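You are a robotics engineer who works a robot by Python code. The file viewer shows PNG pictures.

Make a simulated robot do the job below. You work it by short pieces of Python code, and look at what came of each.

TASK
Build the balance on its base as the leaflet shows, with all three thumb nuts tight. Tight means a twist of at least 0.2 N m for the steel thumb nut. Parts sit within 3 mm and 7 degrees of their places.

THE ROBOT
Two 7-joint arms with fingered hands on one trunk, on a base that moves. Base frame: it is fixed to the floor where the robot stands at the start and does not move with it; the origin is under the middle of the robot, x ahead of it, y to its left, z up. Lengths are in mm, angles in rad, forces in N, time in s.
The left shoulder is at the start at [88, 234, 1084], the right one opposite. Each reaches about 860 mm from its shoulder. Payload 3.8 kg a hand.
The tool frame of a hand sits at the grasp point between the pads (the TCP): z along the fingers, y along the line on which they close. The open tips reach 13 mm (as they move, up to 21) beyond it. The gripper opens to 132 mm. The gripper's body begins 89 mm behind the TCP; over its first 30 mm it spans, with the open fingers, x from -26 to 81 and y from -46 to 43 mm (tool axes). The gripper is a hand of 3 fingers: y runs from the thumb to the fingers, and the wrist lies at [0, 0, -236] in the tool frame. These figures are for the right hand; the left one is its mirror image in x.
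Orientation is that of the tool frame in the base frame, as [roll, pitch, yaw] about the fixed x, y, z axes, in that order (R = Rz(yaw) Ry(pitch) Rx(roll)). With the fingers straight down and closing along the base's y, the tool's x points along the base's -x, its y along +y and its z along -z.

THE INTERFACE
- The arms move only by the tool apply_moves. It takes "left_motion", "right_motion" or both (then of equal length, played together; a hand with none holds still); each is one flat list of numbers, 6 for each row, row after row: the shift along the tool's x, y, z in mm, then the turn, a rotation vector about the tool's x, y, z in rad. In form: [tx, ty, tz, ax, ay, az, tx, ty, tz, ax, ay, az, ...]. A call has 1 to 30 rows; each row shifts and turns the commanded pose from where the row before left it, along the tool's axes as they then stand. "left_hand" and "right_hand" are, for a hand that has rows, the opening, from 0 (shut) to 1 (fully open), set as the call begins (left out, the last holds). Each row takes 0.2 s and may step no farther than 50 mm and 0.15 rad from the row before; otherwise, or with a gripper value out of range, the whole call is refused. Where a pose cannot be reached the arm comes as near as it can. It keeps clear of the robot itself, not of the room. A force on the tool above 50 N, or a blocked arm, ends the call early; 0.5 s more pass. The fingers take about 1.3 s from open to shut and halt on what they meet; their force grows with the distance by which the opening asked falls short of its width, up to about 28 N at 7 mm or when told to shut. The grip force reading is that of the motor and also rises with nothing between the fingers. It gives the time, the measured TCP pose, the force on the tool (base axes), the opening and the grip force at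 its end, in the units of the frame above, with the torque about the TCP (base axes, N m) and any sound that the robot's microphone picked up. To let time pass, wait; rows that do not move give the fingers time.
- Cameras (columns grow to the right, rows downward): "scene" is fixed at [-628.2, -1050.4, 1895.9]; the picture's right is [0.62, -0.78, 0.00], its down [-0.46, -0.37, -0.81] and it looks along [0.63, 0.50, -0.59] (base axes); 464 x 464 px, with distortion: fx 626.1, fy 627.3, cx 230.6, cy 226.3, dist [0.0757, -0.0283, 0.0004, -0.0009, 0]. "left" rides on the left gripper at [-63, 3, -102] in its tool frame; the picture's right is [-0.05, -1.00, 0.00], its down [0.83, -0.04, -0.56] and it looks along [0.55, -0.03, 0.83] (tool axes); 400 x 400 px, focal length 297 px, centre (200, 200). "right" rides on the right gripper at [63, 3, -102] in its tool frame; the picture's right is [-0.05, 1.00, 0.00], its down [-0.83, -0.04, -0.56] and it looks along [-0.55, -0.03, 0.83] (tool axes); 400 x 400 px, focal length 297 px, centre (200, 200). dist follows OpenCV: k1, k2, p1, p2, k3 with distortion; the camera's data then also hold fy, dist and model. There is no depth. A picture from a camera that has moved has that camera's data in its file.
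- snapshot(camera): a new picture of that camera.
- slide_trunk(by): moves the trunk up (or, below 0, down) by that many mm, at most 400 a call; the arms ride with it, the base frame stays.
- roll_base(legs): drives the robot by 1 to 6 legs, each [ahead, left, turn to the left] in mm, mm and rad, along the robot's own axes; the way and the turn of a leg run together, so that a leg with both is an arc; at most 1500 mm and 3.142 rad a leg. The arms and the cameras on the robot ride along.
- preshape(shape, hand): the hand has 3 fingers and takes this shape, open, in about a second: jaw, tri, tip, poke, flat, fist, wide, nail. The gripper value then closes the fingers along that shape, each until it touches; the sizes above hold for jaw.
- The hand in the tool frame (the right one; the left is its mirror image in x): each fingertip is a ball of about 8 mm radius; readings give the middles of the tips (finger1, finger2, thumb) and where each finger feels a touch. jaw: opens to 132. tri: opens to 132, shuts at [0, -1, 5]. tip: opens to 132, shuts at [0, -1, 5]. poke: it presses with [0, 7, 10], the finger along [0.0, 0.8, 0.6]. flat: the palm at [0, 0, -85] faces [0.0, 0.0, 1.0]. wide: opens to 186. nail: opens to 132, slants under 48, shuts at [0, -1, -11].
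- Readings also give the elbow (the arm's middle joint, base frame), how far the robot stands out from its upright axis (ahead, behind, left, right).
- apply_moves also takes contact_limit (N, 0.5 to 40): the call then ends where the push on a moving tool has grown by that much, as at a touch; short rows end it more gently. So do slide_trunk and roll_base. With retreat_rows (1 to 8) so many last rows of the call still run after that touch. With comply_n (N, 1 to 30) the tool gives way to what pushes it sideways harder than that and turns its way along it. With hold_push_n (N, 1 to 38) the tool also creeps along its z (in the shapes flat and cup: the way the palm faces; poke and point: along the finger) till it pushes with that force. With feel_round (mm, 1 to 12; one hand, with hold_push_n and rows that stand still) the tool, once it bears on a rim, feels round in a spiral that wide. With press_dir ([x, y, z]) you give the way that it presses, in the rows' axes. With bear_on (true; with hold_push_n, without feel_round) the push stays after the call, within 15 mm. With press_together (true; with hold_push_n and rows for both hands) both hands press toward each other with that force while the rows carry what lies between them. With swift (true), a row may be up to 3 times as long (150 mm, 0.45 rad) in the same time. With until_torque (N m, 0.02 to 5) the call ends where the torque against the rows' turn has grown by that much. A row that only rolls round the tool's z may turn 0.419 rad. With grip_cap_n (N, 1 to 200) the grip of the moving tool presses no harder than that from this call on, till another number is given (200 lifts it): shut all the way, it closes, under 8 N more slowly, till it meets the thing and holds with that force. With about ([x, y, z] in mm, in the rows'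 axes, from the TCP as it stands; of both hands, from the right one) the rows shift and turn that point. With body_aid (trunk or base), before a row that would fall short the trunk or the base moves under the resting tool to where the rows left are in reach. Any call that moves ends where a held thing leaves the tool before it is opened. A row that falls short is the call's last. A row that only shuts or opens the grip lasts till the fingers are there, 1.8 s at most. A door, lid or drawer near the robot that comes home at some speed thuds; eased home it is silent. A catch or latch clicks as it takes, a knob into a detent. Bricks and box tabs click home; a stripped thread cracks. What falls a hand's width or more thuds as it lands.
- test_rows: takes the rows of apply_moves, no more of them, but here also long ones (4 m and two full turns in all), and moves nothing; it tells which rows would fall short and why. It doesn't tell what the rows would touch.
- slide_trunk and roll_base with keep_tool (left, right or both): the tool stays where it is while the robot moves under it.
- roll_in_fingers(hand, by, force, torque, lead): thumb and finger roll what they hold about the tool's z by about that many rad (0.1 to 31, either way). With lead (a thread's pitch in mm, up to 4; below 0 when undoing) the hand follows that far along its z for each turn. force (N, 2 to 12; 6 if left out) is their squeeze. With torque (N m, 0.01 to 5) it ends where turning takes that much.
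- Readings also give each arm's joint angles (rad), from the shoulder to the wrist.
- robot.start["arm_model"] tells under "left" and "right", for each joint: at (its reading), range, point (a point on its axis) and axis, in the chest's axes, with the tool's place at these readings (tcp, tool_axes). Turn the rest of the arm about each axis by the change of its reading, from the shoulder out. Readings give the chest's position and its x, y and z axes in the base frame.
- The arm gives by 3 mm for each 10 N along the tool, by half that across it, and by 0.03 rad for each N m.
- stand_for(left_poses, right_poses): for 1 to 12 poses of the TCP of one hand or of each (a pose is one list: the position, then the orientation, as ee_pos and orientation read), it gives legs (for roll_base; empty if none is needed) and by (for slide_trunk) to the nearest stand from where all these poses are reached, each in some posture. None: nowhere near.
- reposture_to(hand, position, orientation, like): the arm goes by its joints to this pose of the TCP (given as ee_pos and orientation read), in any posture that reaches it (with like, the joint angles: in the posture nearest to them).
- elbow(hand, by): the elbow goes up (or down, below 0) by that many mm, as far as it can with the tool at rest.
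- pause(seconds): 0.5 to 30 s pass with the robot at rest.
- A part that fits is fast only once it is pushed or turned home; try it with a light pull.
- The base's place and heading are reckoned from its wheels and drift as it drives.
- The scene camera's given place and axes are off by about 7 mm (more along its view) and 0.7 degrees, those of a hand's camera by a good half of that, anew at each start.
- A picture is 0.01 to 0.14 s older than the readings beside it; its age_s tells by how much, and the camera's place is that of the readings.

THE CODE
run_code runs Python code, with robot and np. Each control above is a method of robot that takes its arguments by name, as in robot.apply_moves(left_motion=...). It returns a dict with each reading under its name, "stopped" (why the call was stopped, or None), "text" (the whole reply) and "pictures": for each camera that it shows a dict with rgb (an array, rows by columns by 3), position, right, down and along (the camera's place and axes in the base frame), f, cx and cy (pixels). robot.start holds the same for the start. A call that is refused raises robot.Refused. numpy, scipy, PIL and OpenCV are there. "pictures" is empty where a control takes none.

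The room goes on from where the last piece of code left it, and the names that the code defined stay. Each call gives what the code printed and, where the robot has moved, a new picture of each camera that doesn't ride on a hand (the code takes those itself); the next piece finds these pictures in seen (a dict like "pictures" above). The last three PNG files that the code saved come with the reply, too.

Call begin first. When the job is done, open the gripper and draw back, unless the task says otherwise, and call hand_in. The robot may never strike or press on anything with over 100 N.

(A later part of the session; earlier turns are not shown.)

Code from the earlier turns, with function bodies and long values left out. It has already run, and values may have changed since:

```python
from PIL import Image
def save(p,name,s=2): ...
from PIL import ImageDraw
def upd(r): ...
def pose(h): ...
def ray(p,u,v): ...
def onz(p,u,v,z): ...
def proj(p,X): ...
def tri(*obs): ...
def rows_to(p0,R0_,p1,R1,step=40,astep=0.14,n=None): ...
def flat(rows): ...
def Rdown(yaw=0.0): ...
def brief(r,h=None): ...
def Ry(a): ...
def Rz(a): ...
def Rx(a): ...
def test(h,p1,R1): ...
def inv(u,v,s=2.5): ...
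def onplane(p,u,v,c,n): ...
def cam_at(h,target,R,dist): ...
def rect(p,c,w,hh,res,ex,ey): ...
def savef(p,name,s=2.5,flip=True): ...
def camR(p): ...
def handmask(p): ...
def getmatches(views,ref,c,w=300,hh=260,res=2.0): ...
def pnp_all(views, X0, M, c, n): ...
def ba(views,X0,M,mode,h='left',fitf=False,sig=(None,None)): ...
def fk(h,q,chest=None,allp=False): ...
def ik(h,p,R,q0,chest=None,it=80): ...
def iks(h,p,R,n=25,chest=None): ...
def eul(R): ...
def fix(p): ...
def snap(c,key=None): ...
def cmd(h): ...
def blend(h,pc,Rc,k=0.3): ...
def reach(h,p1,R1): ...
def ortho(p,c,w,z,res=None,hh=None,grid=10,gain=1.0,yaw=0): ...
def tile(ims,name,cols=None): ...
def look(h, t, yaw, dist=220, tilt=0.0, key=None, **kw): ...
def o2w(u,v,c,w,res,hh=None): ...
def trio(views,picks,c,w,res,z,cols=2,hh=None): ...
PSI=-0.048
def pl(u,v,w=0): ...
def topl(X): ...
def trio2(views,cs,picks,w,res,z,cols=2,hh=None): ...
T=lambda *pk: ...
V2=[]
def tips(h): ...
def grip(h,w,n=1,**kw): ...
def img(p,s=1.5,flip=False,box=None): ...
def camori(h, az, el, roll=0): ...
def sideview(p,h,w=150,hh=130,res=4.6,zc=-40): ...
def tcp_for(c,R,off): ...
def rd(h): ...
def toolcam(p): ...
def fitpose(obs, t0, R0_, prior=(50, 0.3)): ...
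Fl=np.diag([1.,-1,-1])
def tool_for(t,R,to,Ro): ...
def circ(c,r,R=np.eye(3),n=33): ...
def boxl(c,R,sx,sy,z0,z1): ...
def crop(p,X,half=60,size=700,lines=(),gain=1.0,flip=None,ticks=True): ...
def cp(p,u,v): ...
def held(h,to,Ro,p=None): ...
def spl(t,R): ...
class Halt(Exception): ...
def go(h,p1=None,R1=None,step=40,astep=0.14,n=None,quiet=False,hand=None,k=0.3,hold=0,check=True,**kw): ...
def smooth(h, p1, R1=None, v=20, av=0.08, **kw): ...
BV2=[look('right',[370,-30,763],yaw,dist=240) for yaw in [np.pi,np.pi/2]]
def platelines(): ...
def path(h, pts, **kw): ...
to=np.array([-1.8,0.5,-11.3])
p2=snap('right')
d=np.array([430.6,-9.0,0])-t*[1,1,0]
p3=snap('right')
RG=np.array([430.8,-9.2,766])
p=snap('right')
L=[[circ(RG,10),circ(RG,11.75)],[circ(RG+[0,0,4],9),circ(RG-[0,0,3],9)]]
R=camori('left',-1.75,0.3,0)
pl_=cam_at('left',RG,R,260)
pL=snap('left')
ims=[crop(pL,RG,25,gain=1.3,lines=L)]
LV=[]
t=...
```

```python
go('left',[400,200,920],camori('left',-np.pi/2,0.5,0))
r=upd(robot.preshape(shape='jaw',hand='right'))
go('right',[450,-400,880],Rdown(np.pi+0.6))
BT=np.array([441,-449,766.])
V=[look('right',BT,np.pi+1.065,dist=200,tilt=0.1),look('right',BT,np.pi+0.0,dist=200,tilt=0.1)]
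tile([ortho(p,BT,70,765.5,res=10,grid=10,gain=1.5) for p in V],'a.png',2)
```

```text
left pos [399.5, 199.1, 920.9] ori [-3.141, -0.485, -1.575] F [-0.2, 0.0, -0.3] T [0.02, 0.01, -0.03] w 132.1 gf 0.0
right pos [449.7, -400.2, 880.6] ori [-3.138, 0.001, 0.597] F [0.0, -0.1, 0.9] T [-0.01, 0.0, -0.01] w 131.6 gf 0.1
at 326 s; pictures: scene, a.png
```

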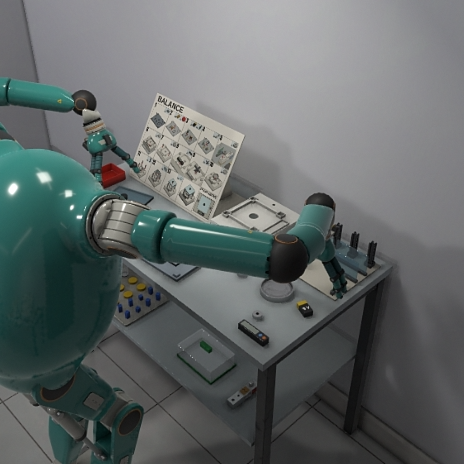

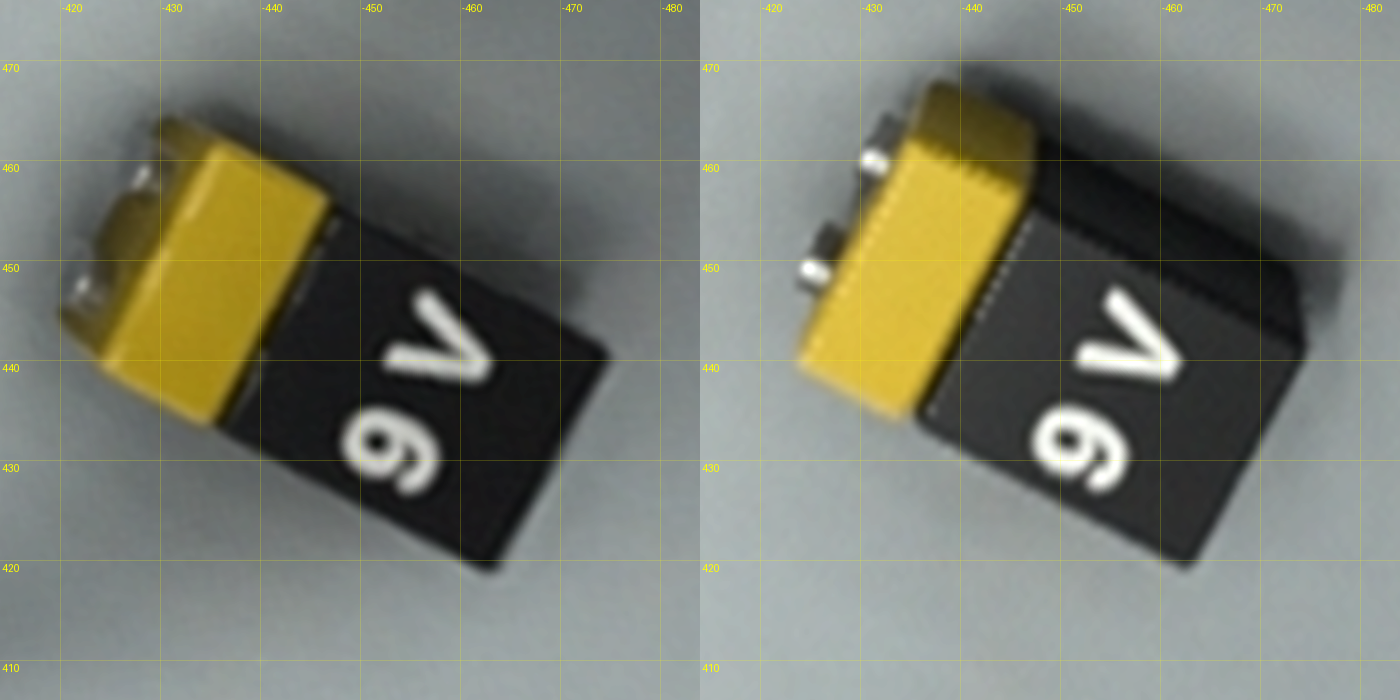

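```python
Rs=Rdown(np.pi+1.086)
pp=tcp_for([440.3,-449.2,766.5],Rs,[0,-0.7,0])
go('right',pp+[0,0,60],Rs,hand=38/132,hold=4)
go('right',pp+[0,0,20],Rs,step=15,hold=1)
r=go('right',pp,Rs,step=4,contact_limit=3)
r=grip('right',0,n=3,grip_cap_n=8); rd('right')
r=grip('right',0,n=2,grip_cap_n=12); rd('right')
r=go('right',cmd('right')[0]+[0,0,25],step=6,hold=1); rd('right')
p=snap('right','held'); q=toolcam(p)
def batl(t,R): return boxl(t,R,45,25.4,-16,0)
to=np.array([0,-0.3,0.7]); Ro=Fl
tile([crop(q,[0,0,5],90,size=900,lines=[batl(to,Ro)],gain=1.5)],'a.png')
```

```text
right pos [439.7, -449.3, 826.0] ori [3.141, 0.002, 1.088] F [0.2, -0.5, -0.6] T [0.01, -0.01, -0.02] w 36.6 gf 0.0
right pos [441.7, -450.7, 786.7] ori [-3.141, 0.002, 1.086] F [-0.7, 0.0, -0.9] T [0.01, 0.02, -0.01] w 36.7 gf 0.0
right pos [440.9, -449.6, 767.6] ori [-3.141, 0.002, 1.086] F [-0.3, 0.1, -0.7] T [0.01, 0.0, -0.01] w 36.7 gf 0.0
tips [[11.4, 21.0, 4.9], [-11.7, 19.6, 7.0], [0.2, -18.8, 4.7]] touch [[11.2, 14.0, 5.1], [-11.4, 13.8, 5.1], [0.5, -12.2, 3.8]] w 20.5 gf 7.9 F [0.1, -0.8, -0.3] T [0.01, -0.01, 0.0] pos [440.9, -449.6, 767.5]
tips [[12.1, 18.2, 5.8], [-12.0, 19.5, 4.6], [0.2, -18.8, 4.7]] touch [[11.0, 13.5, 5.6], [-11.3, 13.6, 5.1], [0.3, -11.9, 4.5]] w 21.1 gf 12.2 F [-0.2, -0.9, 0.8] T [0.0, 0.01, -0.02] pos [440.9, -449.6, 767.4]
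right pos [440.6, -449.1, 793.9] ori [3.141, 0.002, 1.086] F [0.3, -0.2, -0.4] T [-0.01, 0.01, 0.0] w 21.1 gf 12.3
tips [[12.1, 18.2, 5.8], [-12.0, 19.5, 4.6], [0.2, -18.8, 4.7]] touch [[10.6, 14.3, 5.1], [-11.5, 14.9, 4.7], [0.7, -12.3, 2.8]] w 21.1 gf 12.3 F [0.3, -0.2, -0.4] T [-0.01, 0.01, 0.0] pos [440.6, -449.1, 793.9]
at 335 s; pictures: scene, a.png
```

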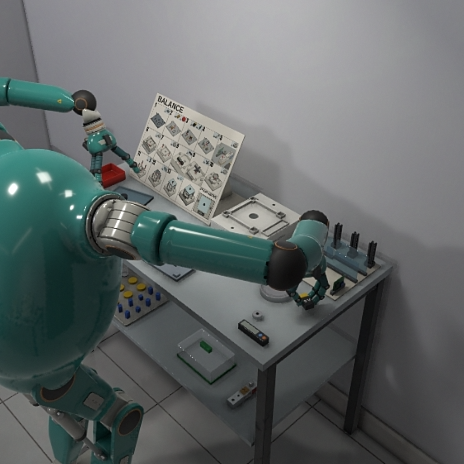

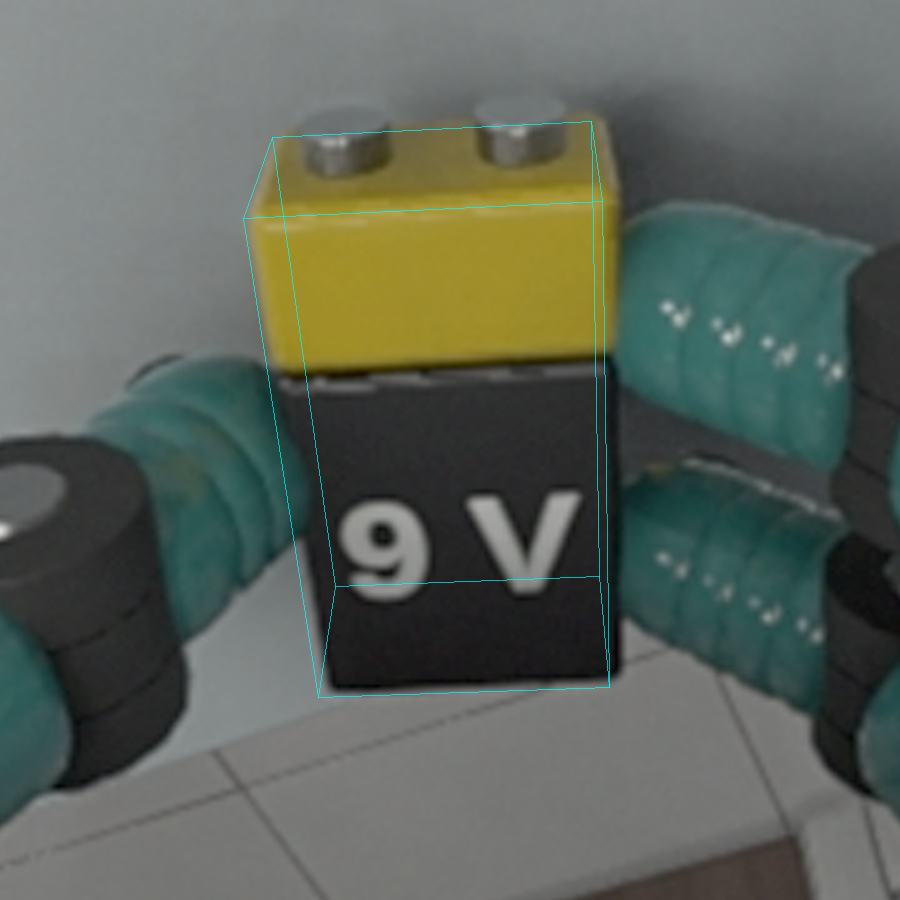

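```python
to=np.array([0.2,0.7,1.2])
HB=pl(-29.7,-50.7,7.5)
def holl(c): return boxl(c,Rz(PSI),53.4,32.5,-7.5,0)[:2]+boxl(c,Rz(PSI),49.4,28.5,-7.5,0)[:1]
pp,Rt=tool_for(pl(-30.9,-50.7,16),Rz(PSI),to,Ro); print(pp)
smooth('right',[440,-449,850],v=20)
smooth('right',[pp[0],pp[1],850],Rt,v=35,av=0.12)
p1=snap('right')
go('right',pp+[0,0,22],Rt,step=12,hold=2)
p2=snap('right')
R=camori('left',-np.pi/2,0.45,0); pl_=cam_at('left',HB+[25,0,0],R,290); print(pl_)
ims=[]
for p in [p1,p2]:
    t,R_=held('right',to,Ro,p); print(topl(t))
    ims.append(crop(p,HB,100,lines=[holl(HB),boxl(np.array([t[0],t[1],HB[2]]),R_,45,26,0,0)[:1]],gain=1.5))
tile(ims,'a.png')
```

```text
[373.637 -56.95  780.2  ]
right pos [441.8, -448.5, 849.6] ori [3.141, 0.002, 1.086] F [0.8, 0.3, -0.1] T [-0.03, -0.02, 0.01] w 21.1 gf 12.4
right pos [374.0, -57.4, 849.9] ori [-3.136, 0.001, -0.047] F [-0.1, -0.5, -0.5] T [0.02, -0.01, -0.01] w 21.1 gf 12.5
right pos [372.2, -57.8, 802.0] ori [3.141, -0.002, -0.047] F [-1.0, 0.7, -0.9] T [0.02, -0.01, -0.03] w 21.1 gf 11.9
[394.94   97.248 840.688]
[-31.493 -51.057  85.271]
[-32.457 -52.038  38.953]
at 341 s; pictures: scene, a.png
```

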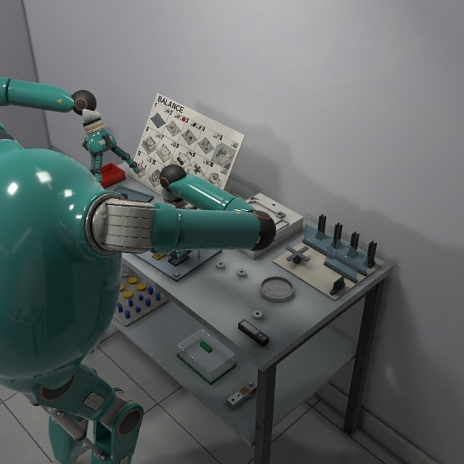

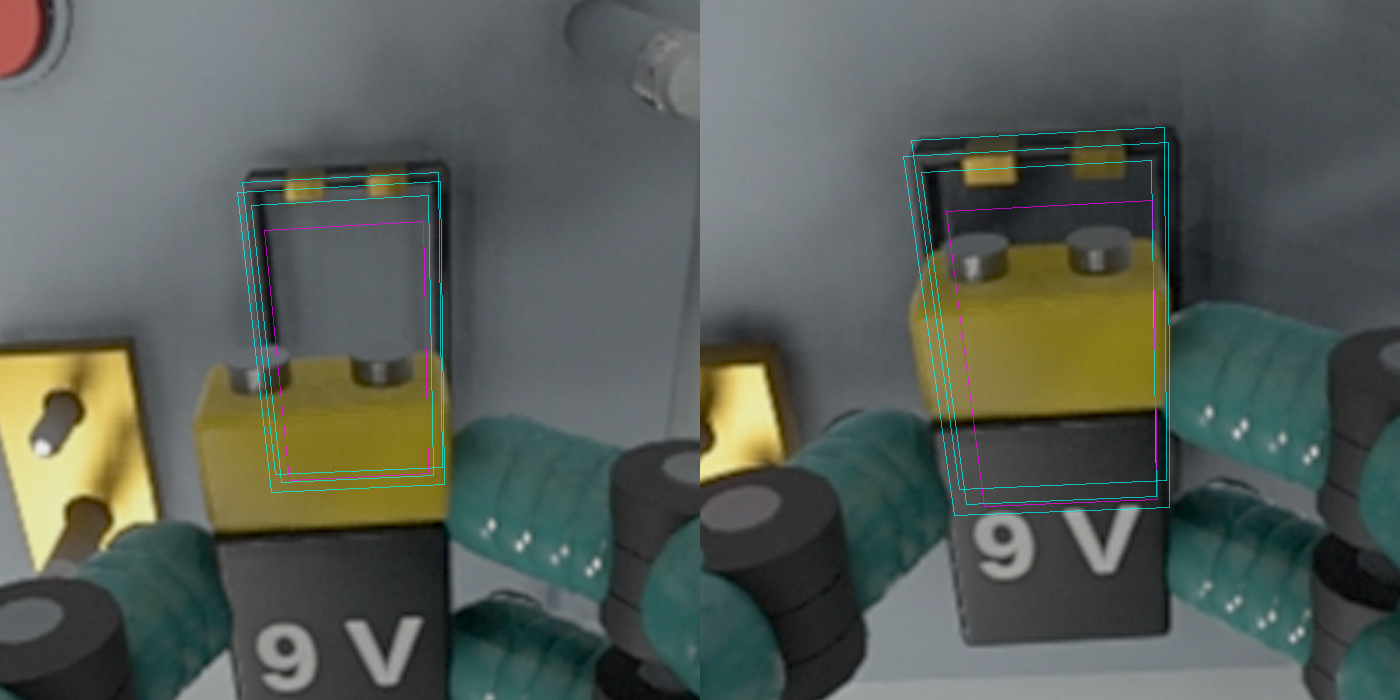

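```python
HB=pl(-29.0,-51.6,7.5)
go('right',cmd('right')[0]+Rz(PSI)@[1.7,0.4,-12],step=6,hold=2,k=0)
p1=snap('right')
r=go('right',cmd('right')[0]-[0,0,11],step=2,contact_limit=3); rd('right')
p2=snap('right')
ims=[]
for p in [p1,p2]:
    t,R_=held('right',to,Ro,p); print(topl(t))
    ims.append(crop(p,HB,100,lines=[holl(HB),boxl(np.array([t[0],t[1],HB[2]]),R_,45,26,0,0)[:1]],gain=1.5))
tile(ims,'a.png')
```

```text
right pos [374.1, -57.7, 789.1] ori [-3.14, -0.002, -0.047] F [0.3, 0.4, 0.0] T [-0.01, -0.01, -0.04] w 21.1 gf 12.2
right pos [375.3, -58.9, 785.5] ori [3.141, -0.004, -0.047] F [-0.3, -0.1, 1.0] T [0.01, 0.01, -0.01] w 21.4 gf 12.3
STOPPED: stopped in row 5 (right hand): the force on the tool changed by as much as was asked; the commanded pose now lies on the row's line, as far along as the tool got
tips [[12.1, 18.2, 5.8], [-12.0, 19.5, 4.6], [0.2, -18.8, 4.7]] touch [[10.7, 12.8, 5.5], [-12.1, 13.9, 5.1], [-0.3, -12.4, 4.6]] w 21.4 gf 12.3 F [-0.3, -0.1, 1.0] T [0.01, 0.01, -0.01] pos [375.3, -58.9, 785.5]
  > stopped in row 5 (right hand): the force on the tool changed by as much as was asked; the commanded pose now lies on the row's line, as far along as the tool got
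[-30.961 -51.834  25.509]
[-30.02  -51.672  21.513]
at 344 s; pictures: scene, a.png
```

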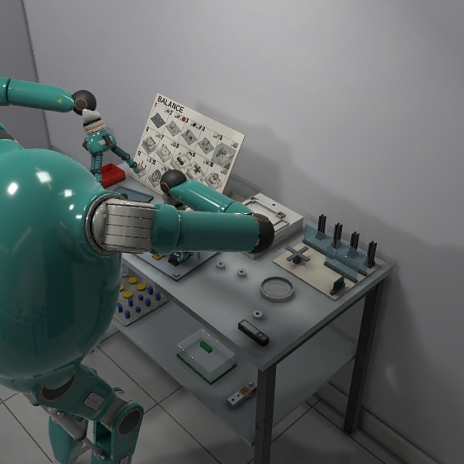

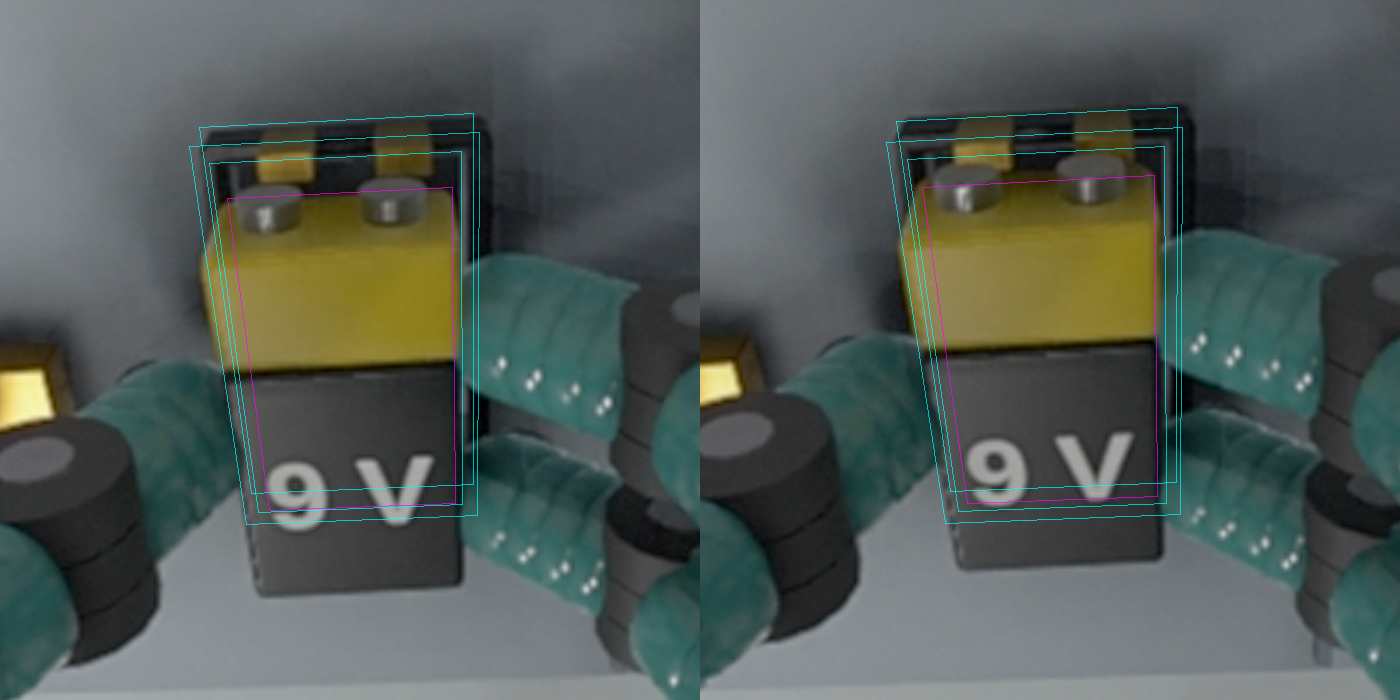

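```python
go('right',cmd('right')[0]+Rz(PSI)@[0,-1.4,1.5],hold=2,k=0)
p1=snap('right')
r=go('right',cmd('right')[0]-[0,0,8],step=2,contact_limit=3); rd('right')
p2=snap('right')
ims=[]
for p in [p1,p2]:
    t,R_=held('right',to,Ro,p); print(topl(t))
    ims.append(crop(p,HB,100,gain=1.5))
tile(ims,'a.png')
```

```text
right pos [375.2, -60.2, 787.0] ori [3.141, -0.004, -0.047] F [0.2, -0.5, -1.1] T [0.0, 0.03, -0.02] w 21.4 gf 11.7
right pos [374.5, -58.5, 784.4] ori [3.141, -0.004, -0.047] F [0.0, 0.2, -0.2] T [-0.01, 0.01, -0.02] w 21.5 gf 12.3
STOPPED: stopped in row 4 (right hand): the force on the tool changed by as much as was asked; the commanded pose now lies on the row's line, as far along as the tool got
tips [[12.1, 18.2, 5.8], [-12.0, 19.5, 4.6], [0.2, -18.8, 4.7]] touch [[11.5, 12.9, 4.5], [-12.2, 13.9, 5.3], [-0.1, -12.0, 4.2]] w 21.5 gf 12.3 F [0.0, 0.2, -0.2] T [-0.01, 0.01, -0.02] pos [374.5, -58.5, 784.4]
  > stopped in row 4 (right hand): the force on the tool changed by as much as was asked; the commanded pose now lies on the row's line, as far along as the tool got
[-28.598 -53.433  23.676]
[-30.495 -52.452  20.938]
at 346 s; pictures: scene, a.png
```

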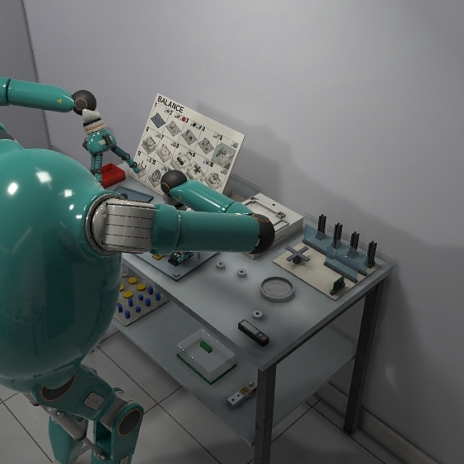

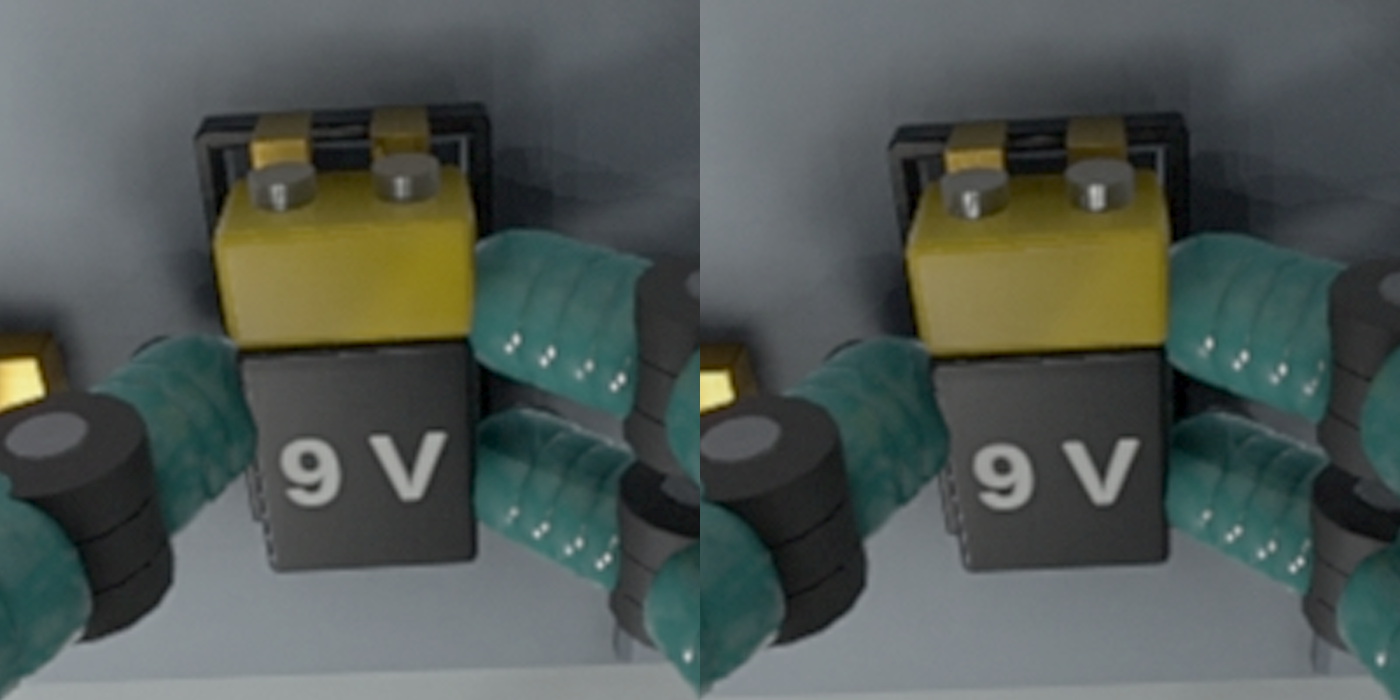

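```python
R=camori('left',-np.pi/2-0.1,0.35,0); pl_=cam_at('left',HB+[0,0,5],R,300); print(pl_)
go('left',pl_+[0,20,30],R); go('left',pl_,R,hold=2)
pL=snap('left'); t,R_=held('right',to,Ro)
tile([crop(pL,HB,45,gain=1.6),crop(pL,HB,45,gain=1.6,lines=[holl(HB),batl(t,R_)])],'a.png')
```

```text
[387.375 111.62  833.293]
left pos [386.5, 131.9, 863.9] ori [-3.141, -0.633, -1.68] F [-0.2, 0.2, -0.1] T [-0.04, 0.02, 0.05] w 132.1 gf 0.0
left pos [388.4, 112.3, 833.5] ori [-3.14, -0.631, -1.68] F [0.1, 0.5, -0.2] T [0.01, -0.01, 0.0] w 132.1 gf 0.1
at 348 s; pictures: scene, a.png
```

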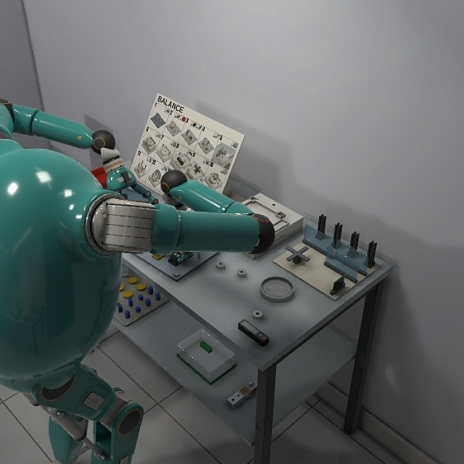

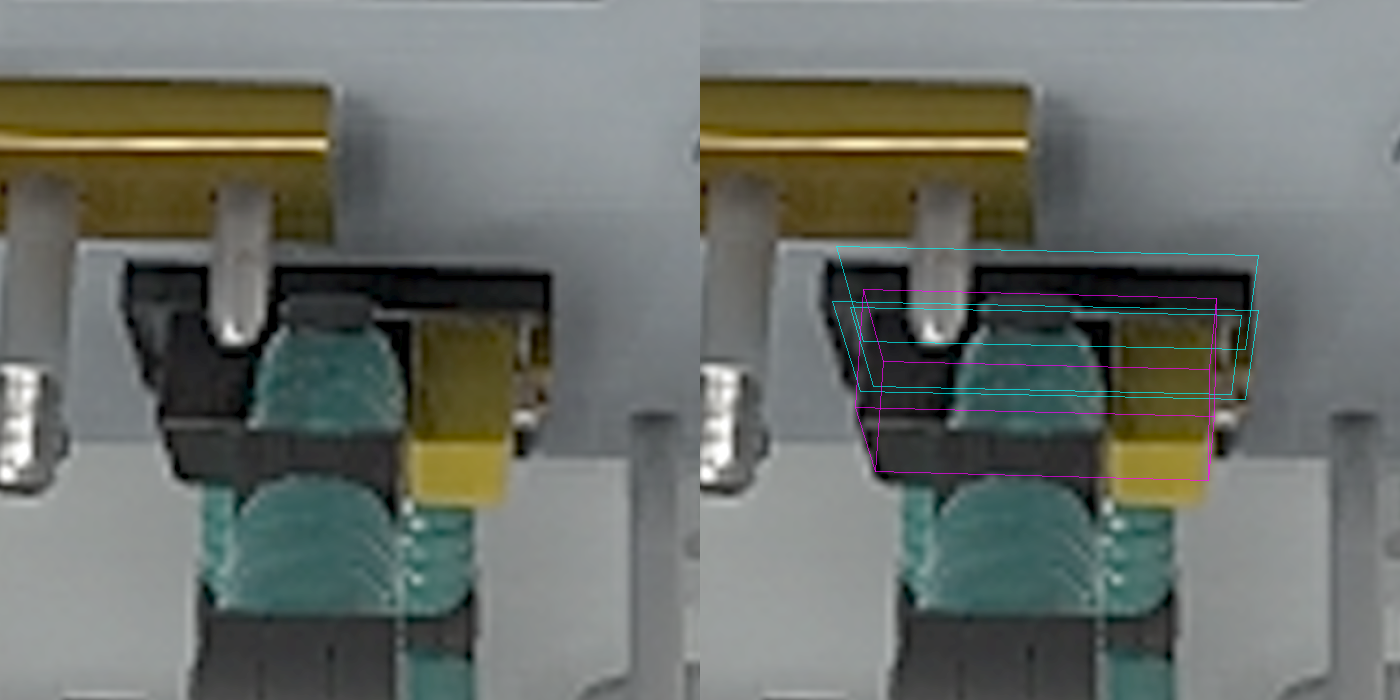

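```python
go('right',cmd('right')[0]+Rz(PSI)@[-1.8,0,1.0],hold=2,k=0)
r=go('right',cmd('right')[0]-[0,0,8],step=2,contact_limit=3); rd('right')
pL=snap('left'); p2=snap('right')
tile([crop(pL,HB,45,gain=1.6),crop(p2,HB,100,gain=1.5)],'a.png')
```

```text
right pos [372.2, -59.5, 786.2] ori [-3.14, -0.004, -0.047] F [-0.2, 0.2, -0.6] T [0.01, -0.01, 0.01] w 21.5 gf 11.3
right pos [372.4, -58.6, 781.5] ori [3.141, -0.004, -0.047] F [0.0, 0.1, 1.0] T [0.02, 0.03, -0.02] w 21.7 gf 11.9
STOPPED: stopped in row 4 (right hand): the force on the tool changed by as much as was asked; the commanded pose now lies on the row's line, as far along as the tool got
tips [[12.1, 18.2, 5.8], [-12.0, 19.5, 4.6], [0.2, -18.8, 4.7]] touch [[11.7, 14.4, 5.2], [-11.4, 14.0, 6.1], [-0.2, -13.1, 3.7]] w 21.7 gf 11.9 F [0.0, 0.1, 1.0] T [0.02, 0.03, -0.02] pos [372.4, -58.6, 781.5]
  > stopped in row 4 (right hand): the force on the tool changed by as much as was asked; the commanded pose now lies on the row's line, as far along as the tool got
at 350 s; pictures: scene, a.png
```

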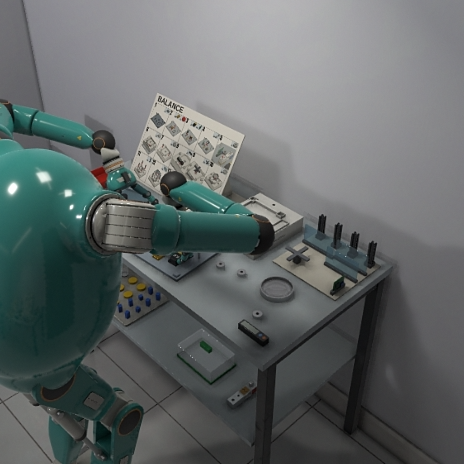

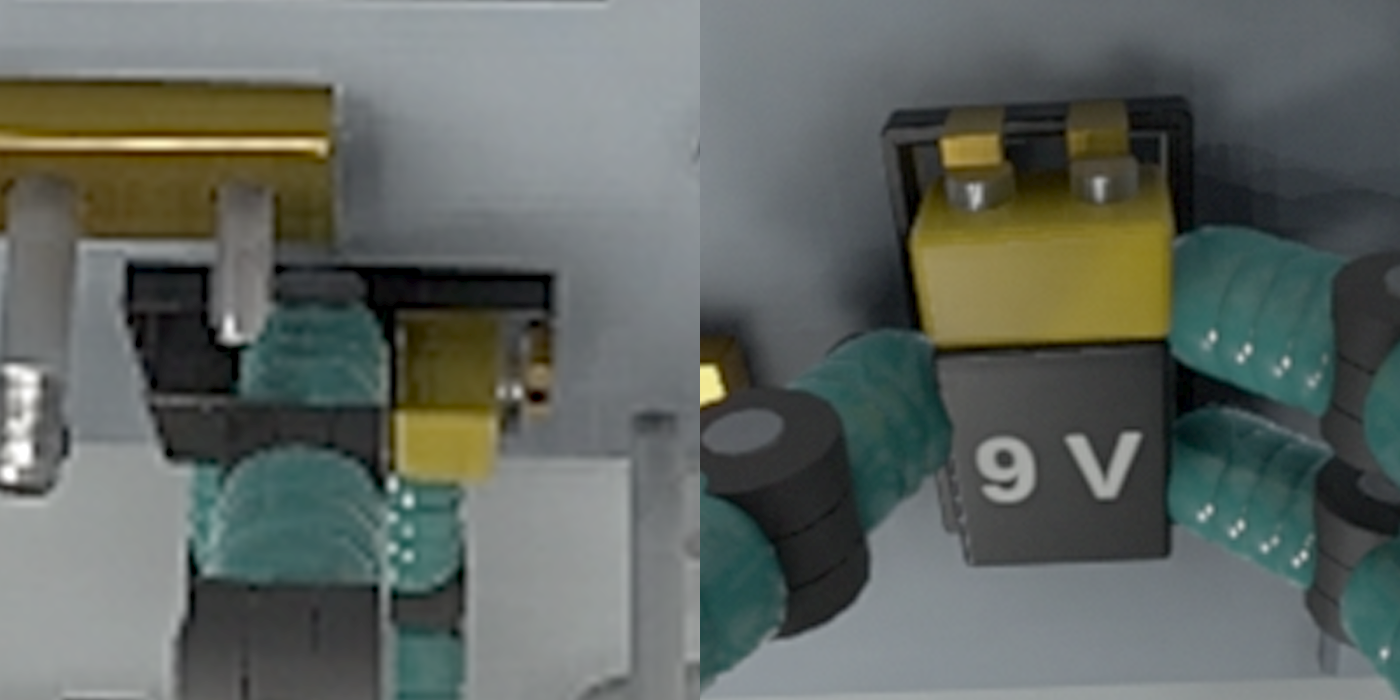

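```python
r=grip('right',32,n=2); rd('right')
go('right',cmd('right')[0]+[0,0,70],step=12,hold=1)
pL=snap('left'); p2=snap('right')
L=[batl(pl(-31.2,-51.8,16),Rz(PSI))]
tile([crop(pL,HB,45,gain=1.6),crop(p2,HB,70,gain=1.5,lines=L)],'a.png')
```

```text
tips [[12.5, 24.3, 5.3], [-11.9, 24.3, 5.2], [-0.1, -25.0, 4.3]] touch None w 32.5 gf 0.0 F [-0.3, -0.2, 0.7] T [-0.03, -0.01, -0.02] pos [372.5, -58.6, 781.2]
right pos [372.9, -59.7, 852.6] ori [-3.14, -0.004, -0.047] F [0.2, 0.2, 0.0] T [-0.03, 0.0, 0.01] w 32.9 gf 0.0
at 353 s; pictures: scene, a.png
```

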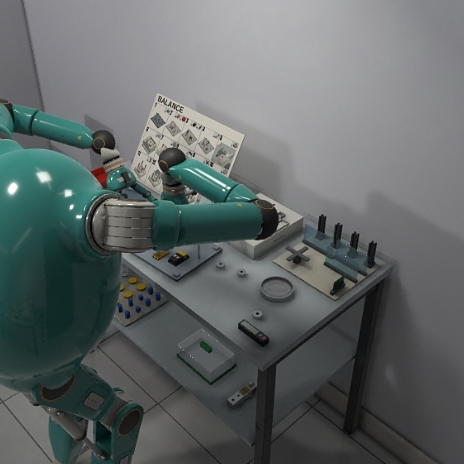

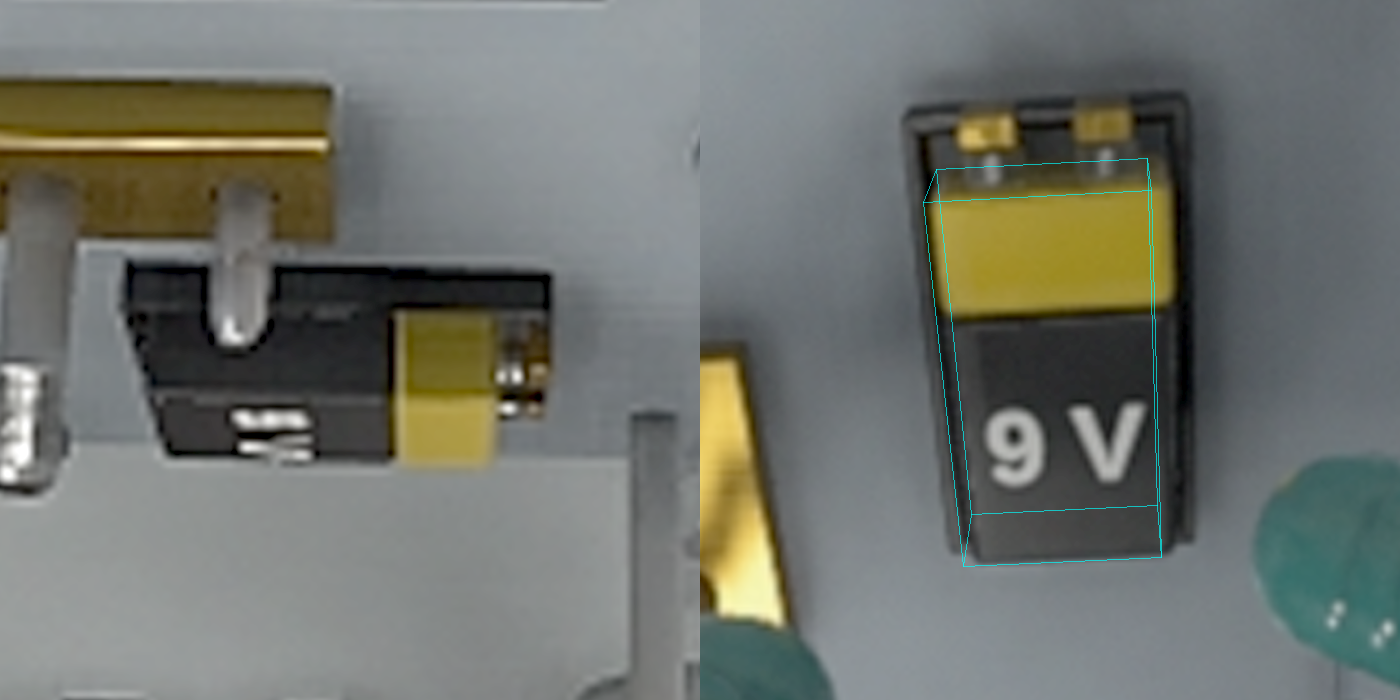

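```python
go('left',[400,200,920],camori('left',-np.pi/2,0.5,0))
go('right',[400,-100,900]); go('right',[520,-450,900],Rdown(np.pi-0.1),hand=60/132)
BD=np.array([550,-495,785.])
V=[]
for yaw,tilt,dist in [(np.pi-0.1,0.3,220),(np.pi/2,0.0,220)]:
    V.append(look('right',BD,yaw,dist=dist,tilt=tilt)); print(pose('right')[0])
tile([crop(p,BD,70,gain=1.6) for p in V],'a.png')
```

```text
left pos [400.1, 199.4, 920.8] ori [-3.138, -0.484, -1.576] F [-0.5, 0.2, 0.1] T [0.02, -0.01, -0.01] w 132.1 gf 0.2
right pos [399.8, -100.5, 900.5] ori [-3.14, -0.002, -0.047] F [0.1, -0.1, 0.7] T [-0.01, 0.0, -0.03] w 32.9 gf 0.0
right pos [520.7, -449.7, 899.5] ori [-3.14, -0.001, -0.096] F [0.0, 0.0, 0.4] T [0.01, -0.01, -0.02] w 59.6 gf 0.1
[ 581.8 -502.2  880.5]
[ 546.  -553.8  864.6]
at 361 s; pictures: scene, a.png
```

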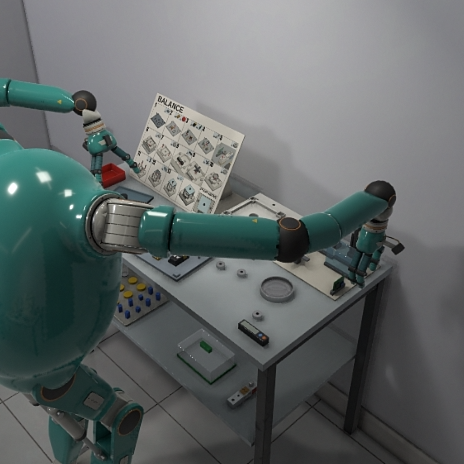

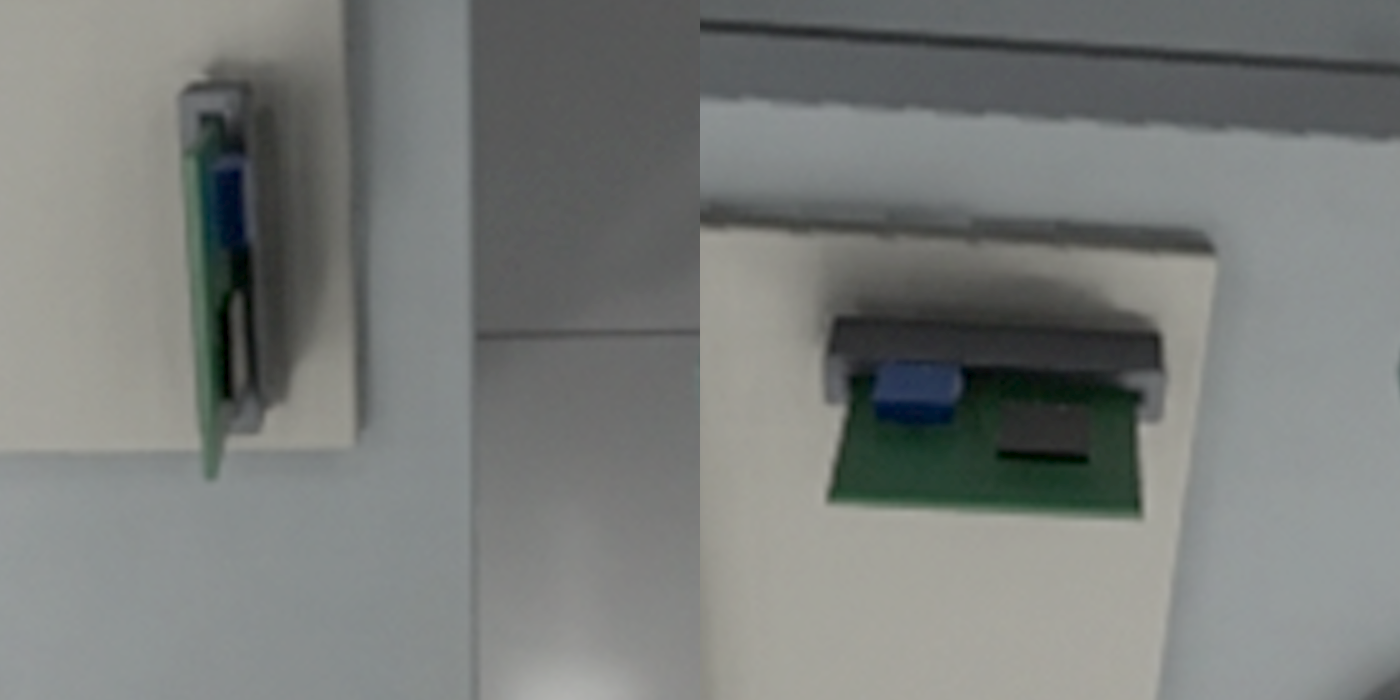

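```python
def tc_(V,*pk):
    return tri(*[(V[int(u//700)+2*int(v//700)],*cp(V[int(u//700)+2*int(v//700)],u,v)) for u,v in pk])
a=tc_(V,(191,147),(828,499)); b=tc_(V,(210,480),(1142,516)); print(a,b)
print('stand',tc_(V,(180,93),(826,402)),tc_(V,(247,92),(826,357)),tc_(V,(264,432),(1165,373)))
BDc=(a[0]+b[0])/2; BDy=np.arctan2(*(a[0]-b[0])[[1,0]]); print(BDc,BDy)
e=Rz(BDy)
ims=[]
for p in [V[1],V2[0]]:
    a_=rect(p,BDc-[0,0,20],70,60,10,e[:,0],np.array([0,0,1.])); im=Image.fromarray((255*(a_/255.)**0.6).astype(np.uint8)); d=ImageDraw.Draw(im,'RGBA')
    for z in range(0,50,5): d.line([(0,(z+10)*10),(700,(z+10)*10)],fill=(255,255,0,60)); d.text((2,(z+10)*10),str(-z))
    for x in range(-30,35,5): d.line([((x+35)*10,0),((x+35)*10,600)],fill=(255,255,0,60)); d.text(((x+35)*10,2),str(x))
    ims.append(im)
tile(ims,'a.png')
W_=[LV[0],LV[1],BV2[0],BV2[1]]
tile([crop(p,pl(-30,53,8),55,gain=1.8) for p in W_],'b.png',2)
```

```text
(array([ 583.872, -479.242,  796.881]), [1.1, 1.1]) (array([ 537.723, -473.646,  797.748]), [0.4, 0.4])
stand (array([ 588.415, -474.521,  767.29 ]), [0.4, 0.4]) (array([ 586.97 , -484.568,  768.619]), [0.7, 0.7]) (array([ 532.924, -477.755,  767.895]), [0.5, 0.5])
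[ 560.797 -476.444  797.314] -0.12066423670645036
at 361 s; pictures: a.png, b.png
```

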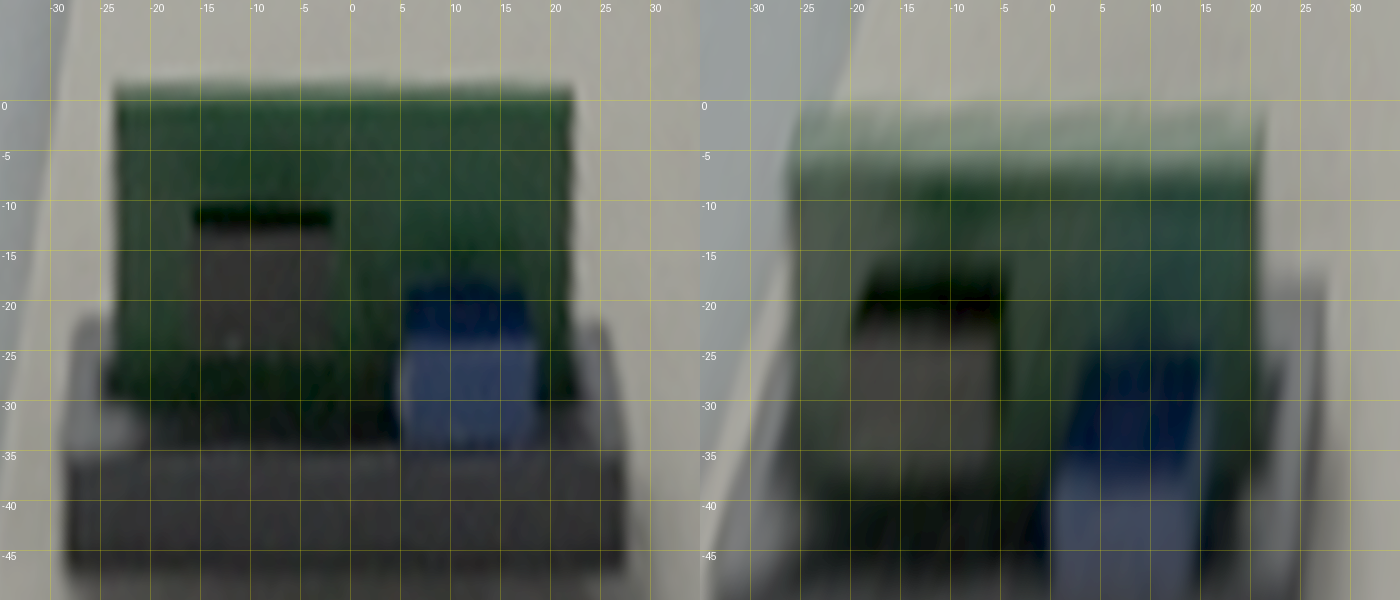

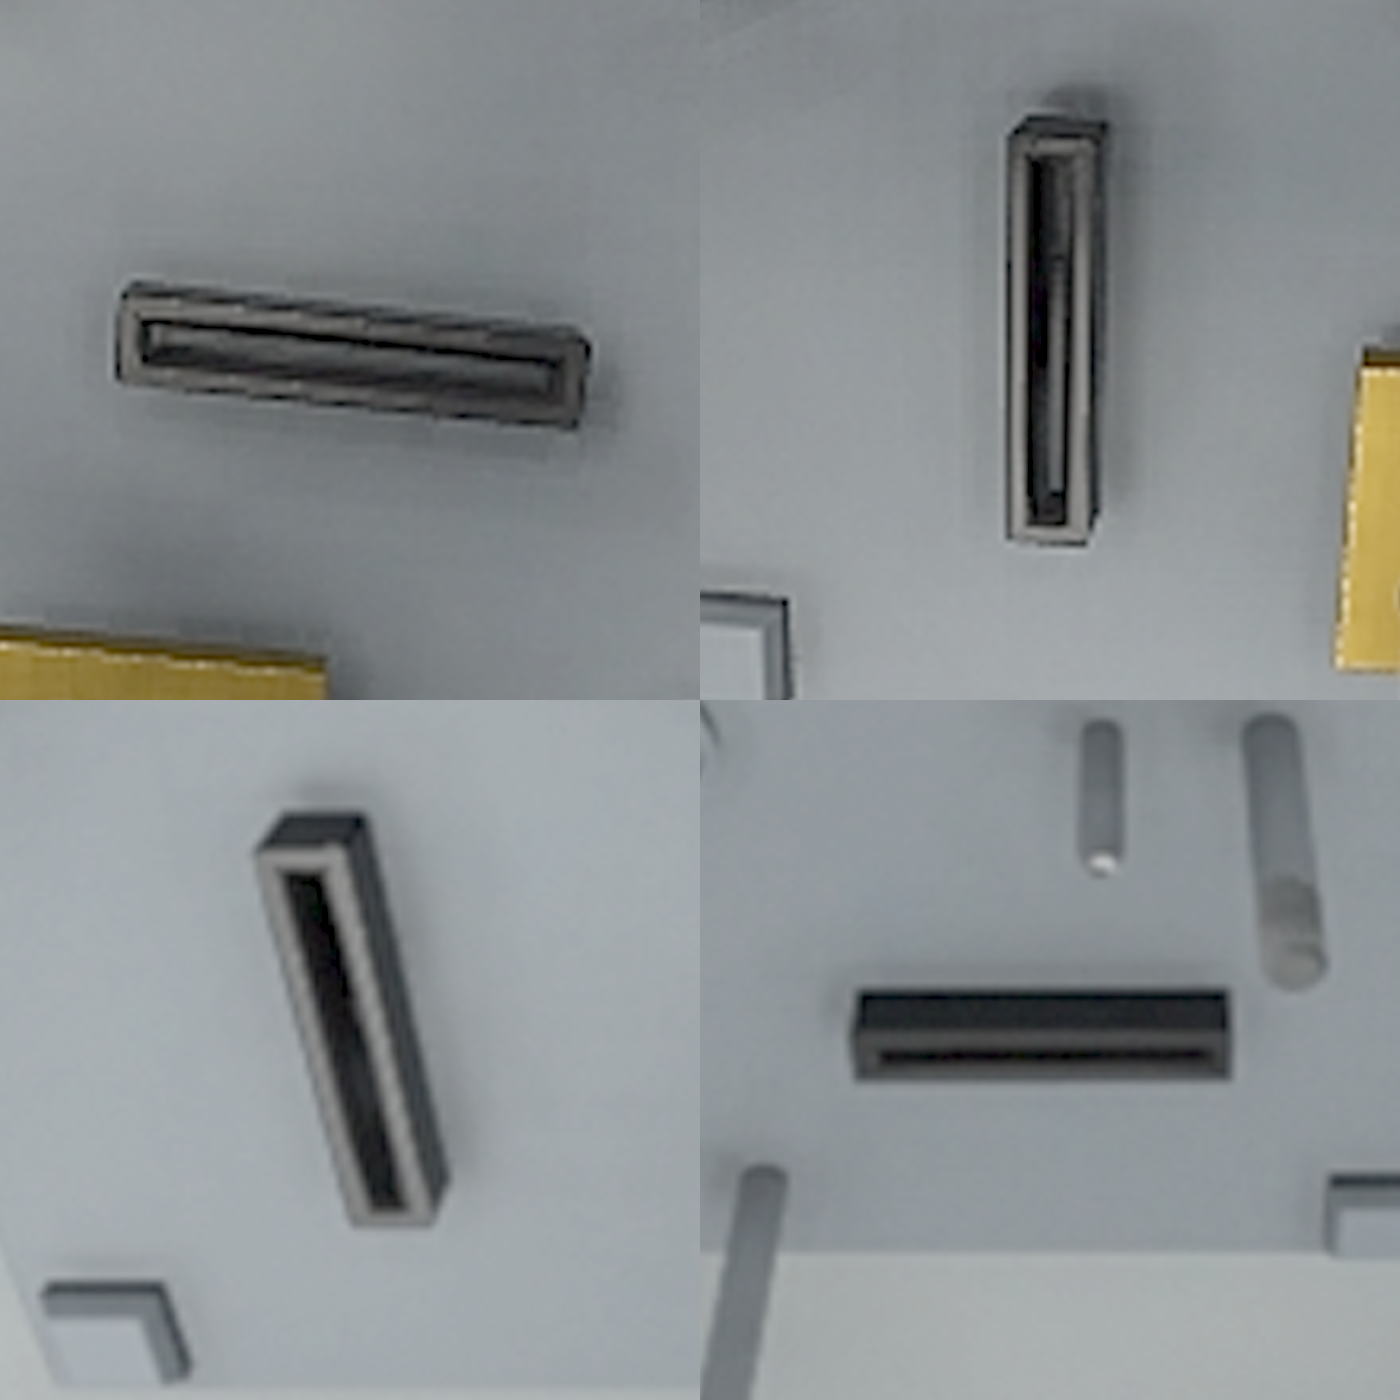

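```python
W_=[LV[0],LV[1],BV2[0],BV2[1]]
for nm,pk in [('BL',[(586,346),(1010,136),(256,850),(855,1079)]),('BR',[(577,428),(1093,136),(345,848),(851,1030)]),('FL',[(122,297),(1008,541),(352,1225),(1231,1079)]),('FR',[(116,380),(1088,543),(435,1226),(1229,1030)])]:
    x,e_=tc_(W_,*pk); print(nm,topl(x),e_)
Rb=Rdown(np.pi-0.118)@Rx(-0.06)
gp=np.array([560.4,-476.3,792.3])
pp=tcp_for(gp,Rb,[0,0,4])
go('right',pp+[0,0,60],Rb,hand=22/132,hold=3)
go('right',pp+[0,0,25],Rb,step=15,hold=1)
p=snap('right')
def bdl(t,R,hh=40): return boxl(t,R,46,2,-hh,0)
ims=[crop(p,gp,80,lines=[bdl(BDc,Rz(-0.118))],gain=1.6)]
r=go('right',pp,Rb,step=5,contact_limit=2)
p=snap('right'); ims.append(crop(p,gp,80,lines=[bdl(BDc,Rz(-0.118))],gain=1.6)); tile(ims,'a.png')
```

```text
BL [-2.43  56.891 10.075] [1.0, 0.5, 0.7, 0.4]
BR [-2.189 47.241  9.464] [0.8, 0.6, 0.3, 0.2]
FL [-56.353  57.172  10.001] [0.8, 0.4, 0.9, 0.1]
FR [-56.244  47.139   9.655] [0.8, 0.2, 0.3, 0.4]
right pos [561.1, -476.2, 856.7] ori [3.076, 0.002, -0.117] F [-0.1, -0.2, -0.2] T [0.0, 0.01, 0.0] w 22.2 gf 0.2
right pos [558.9, -475.5, 820.5] ori [3.084, -0.001, -0.118] F [1.0, -0.5, 0.7] T [0.0, 0.0, 0.03] w 22.2 gf 0.1
right pos [560.6, -476.2, 796.8] ori [3.084, -0.002, -0.118] F [-0.2, 0.1, -0.6] T [-0.01, 0.02, 0.01] w 22.2 gf 0.0
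at 367 s; pictures: scene, a.png
```

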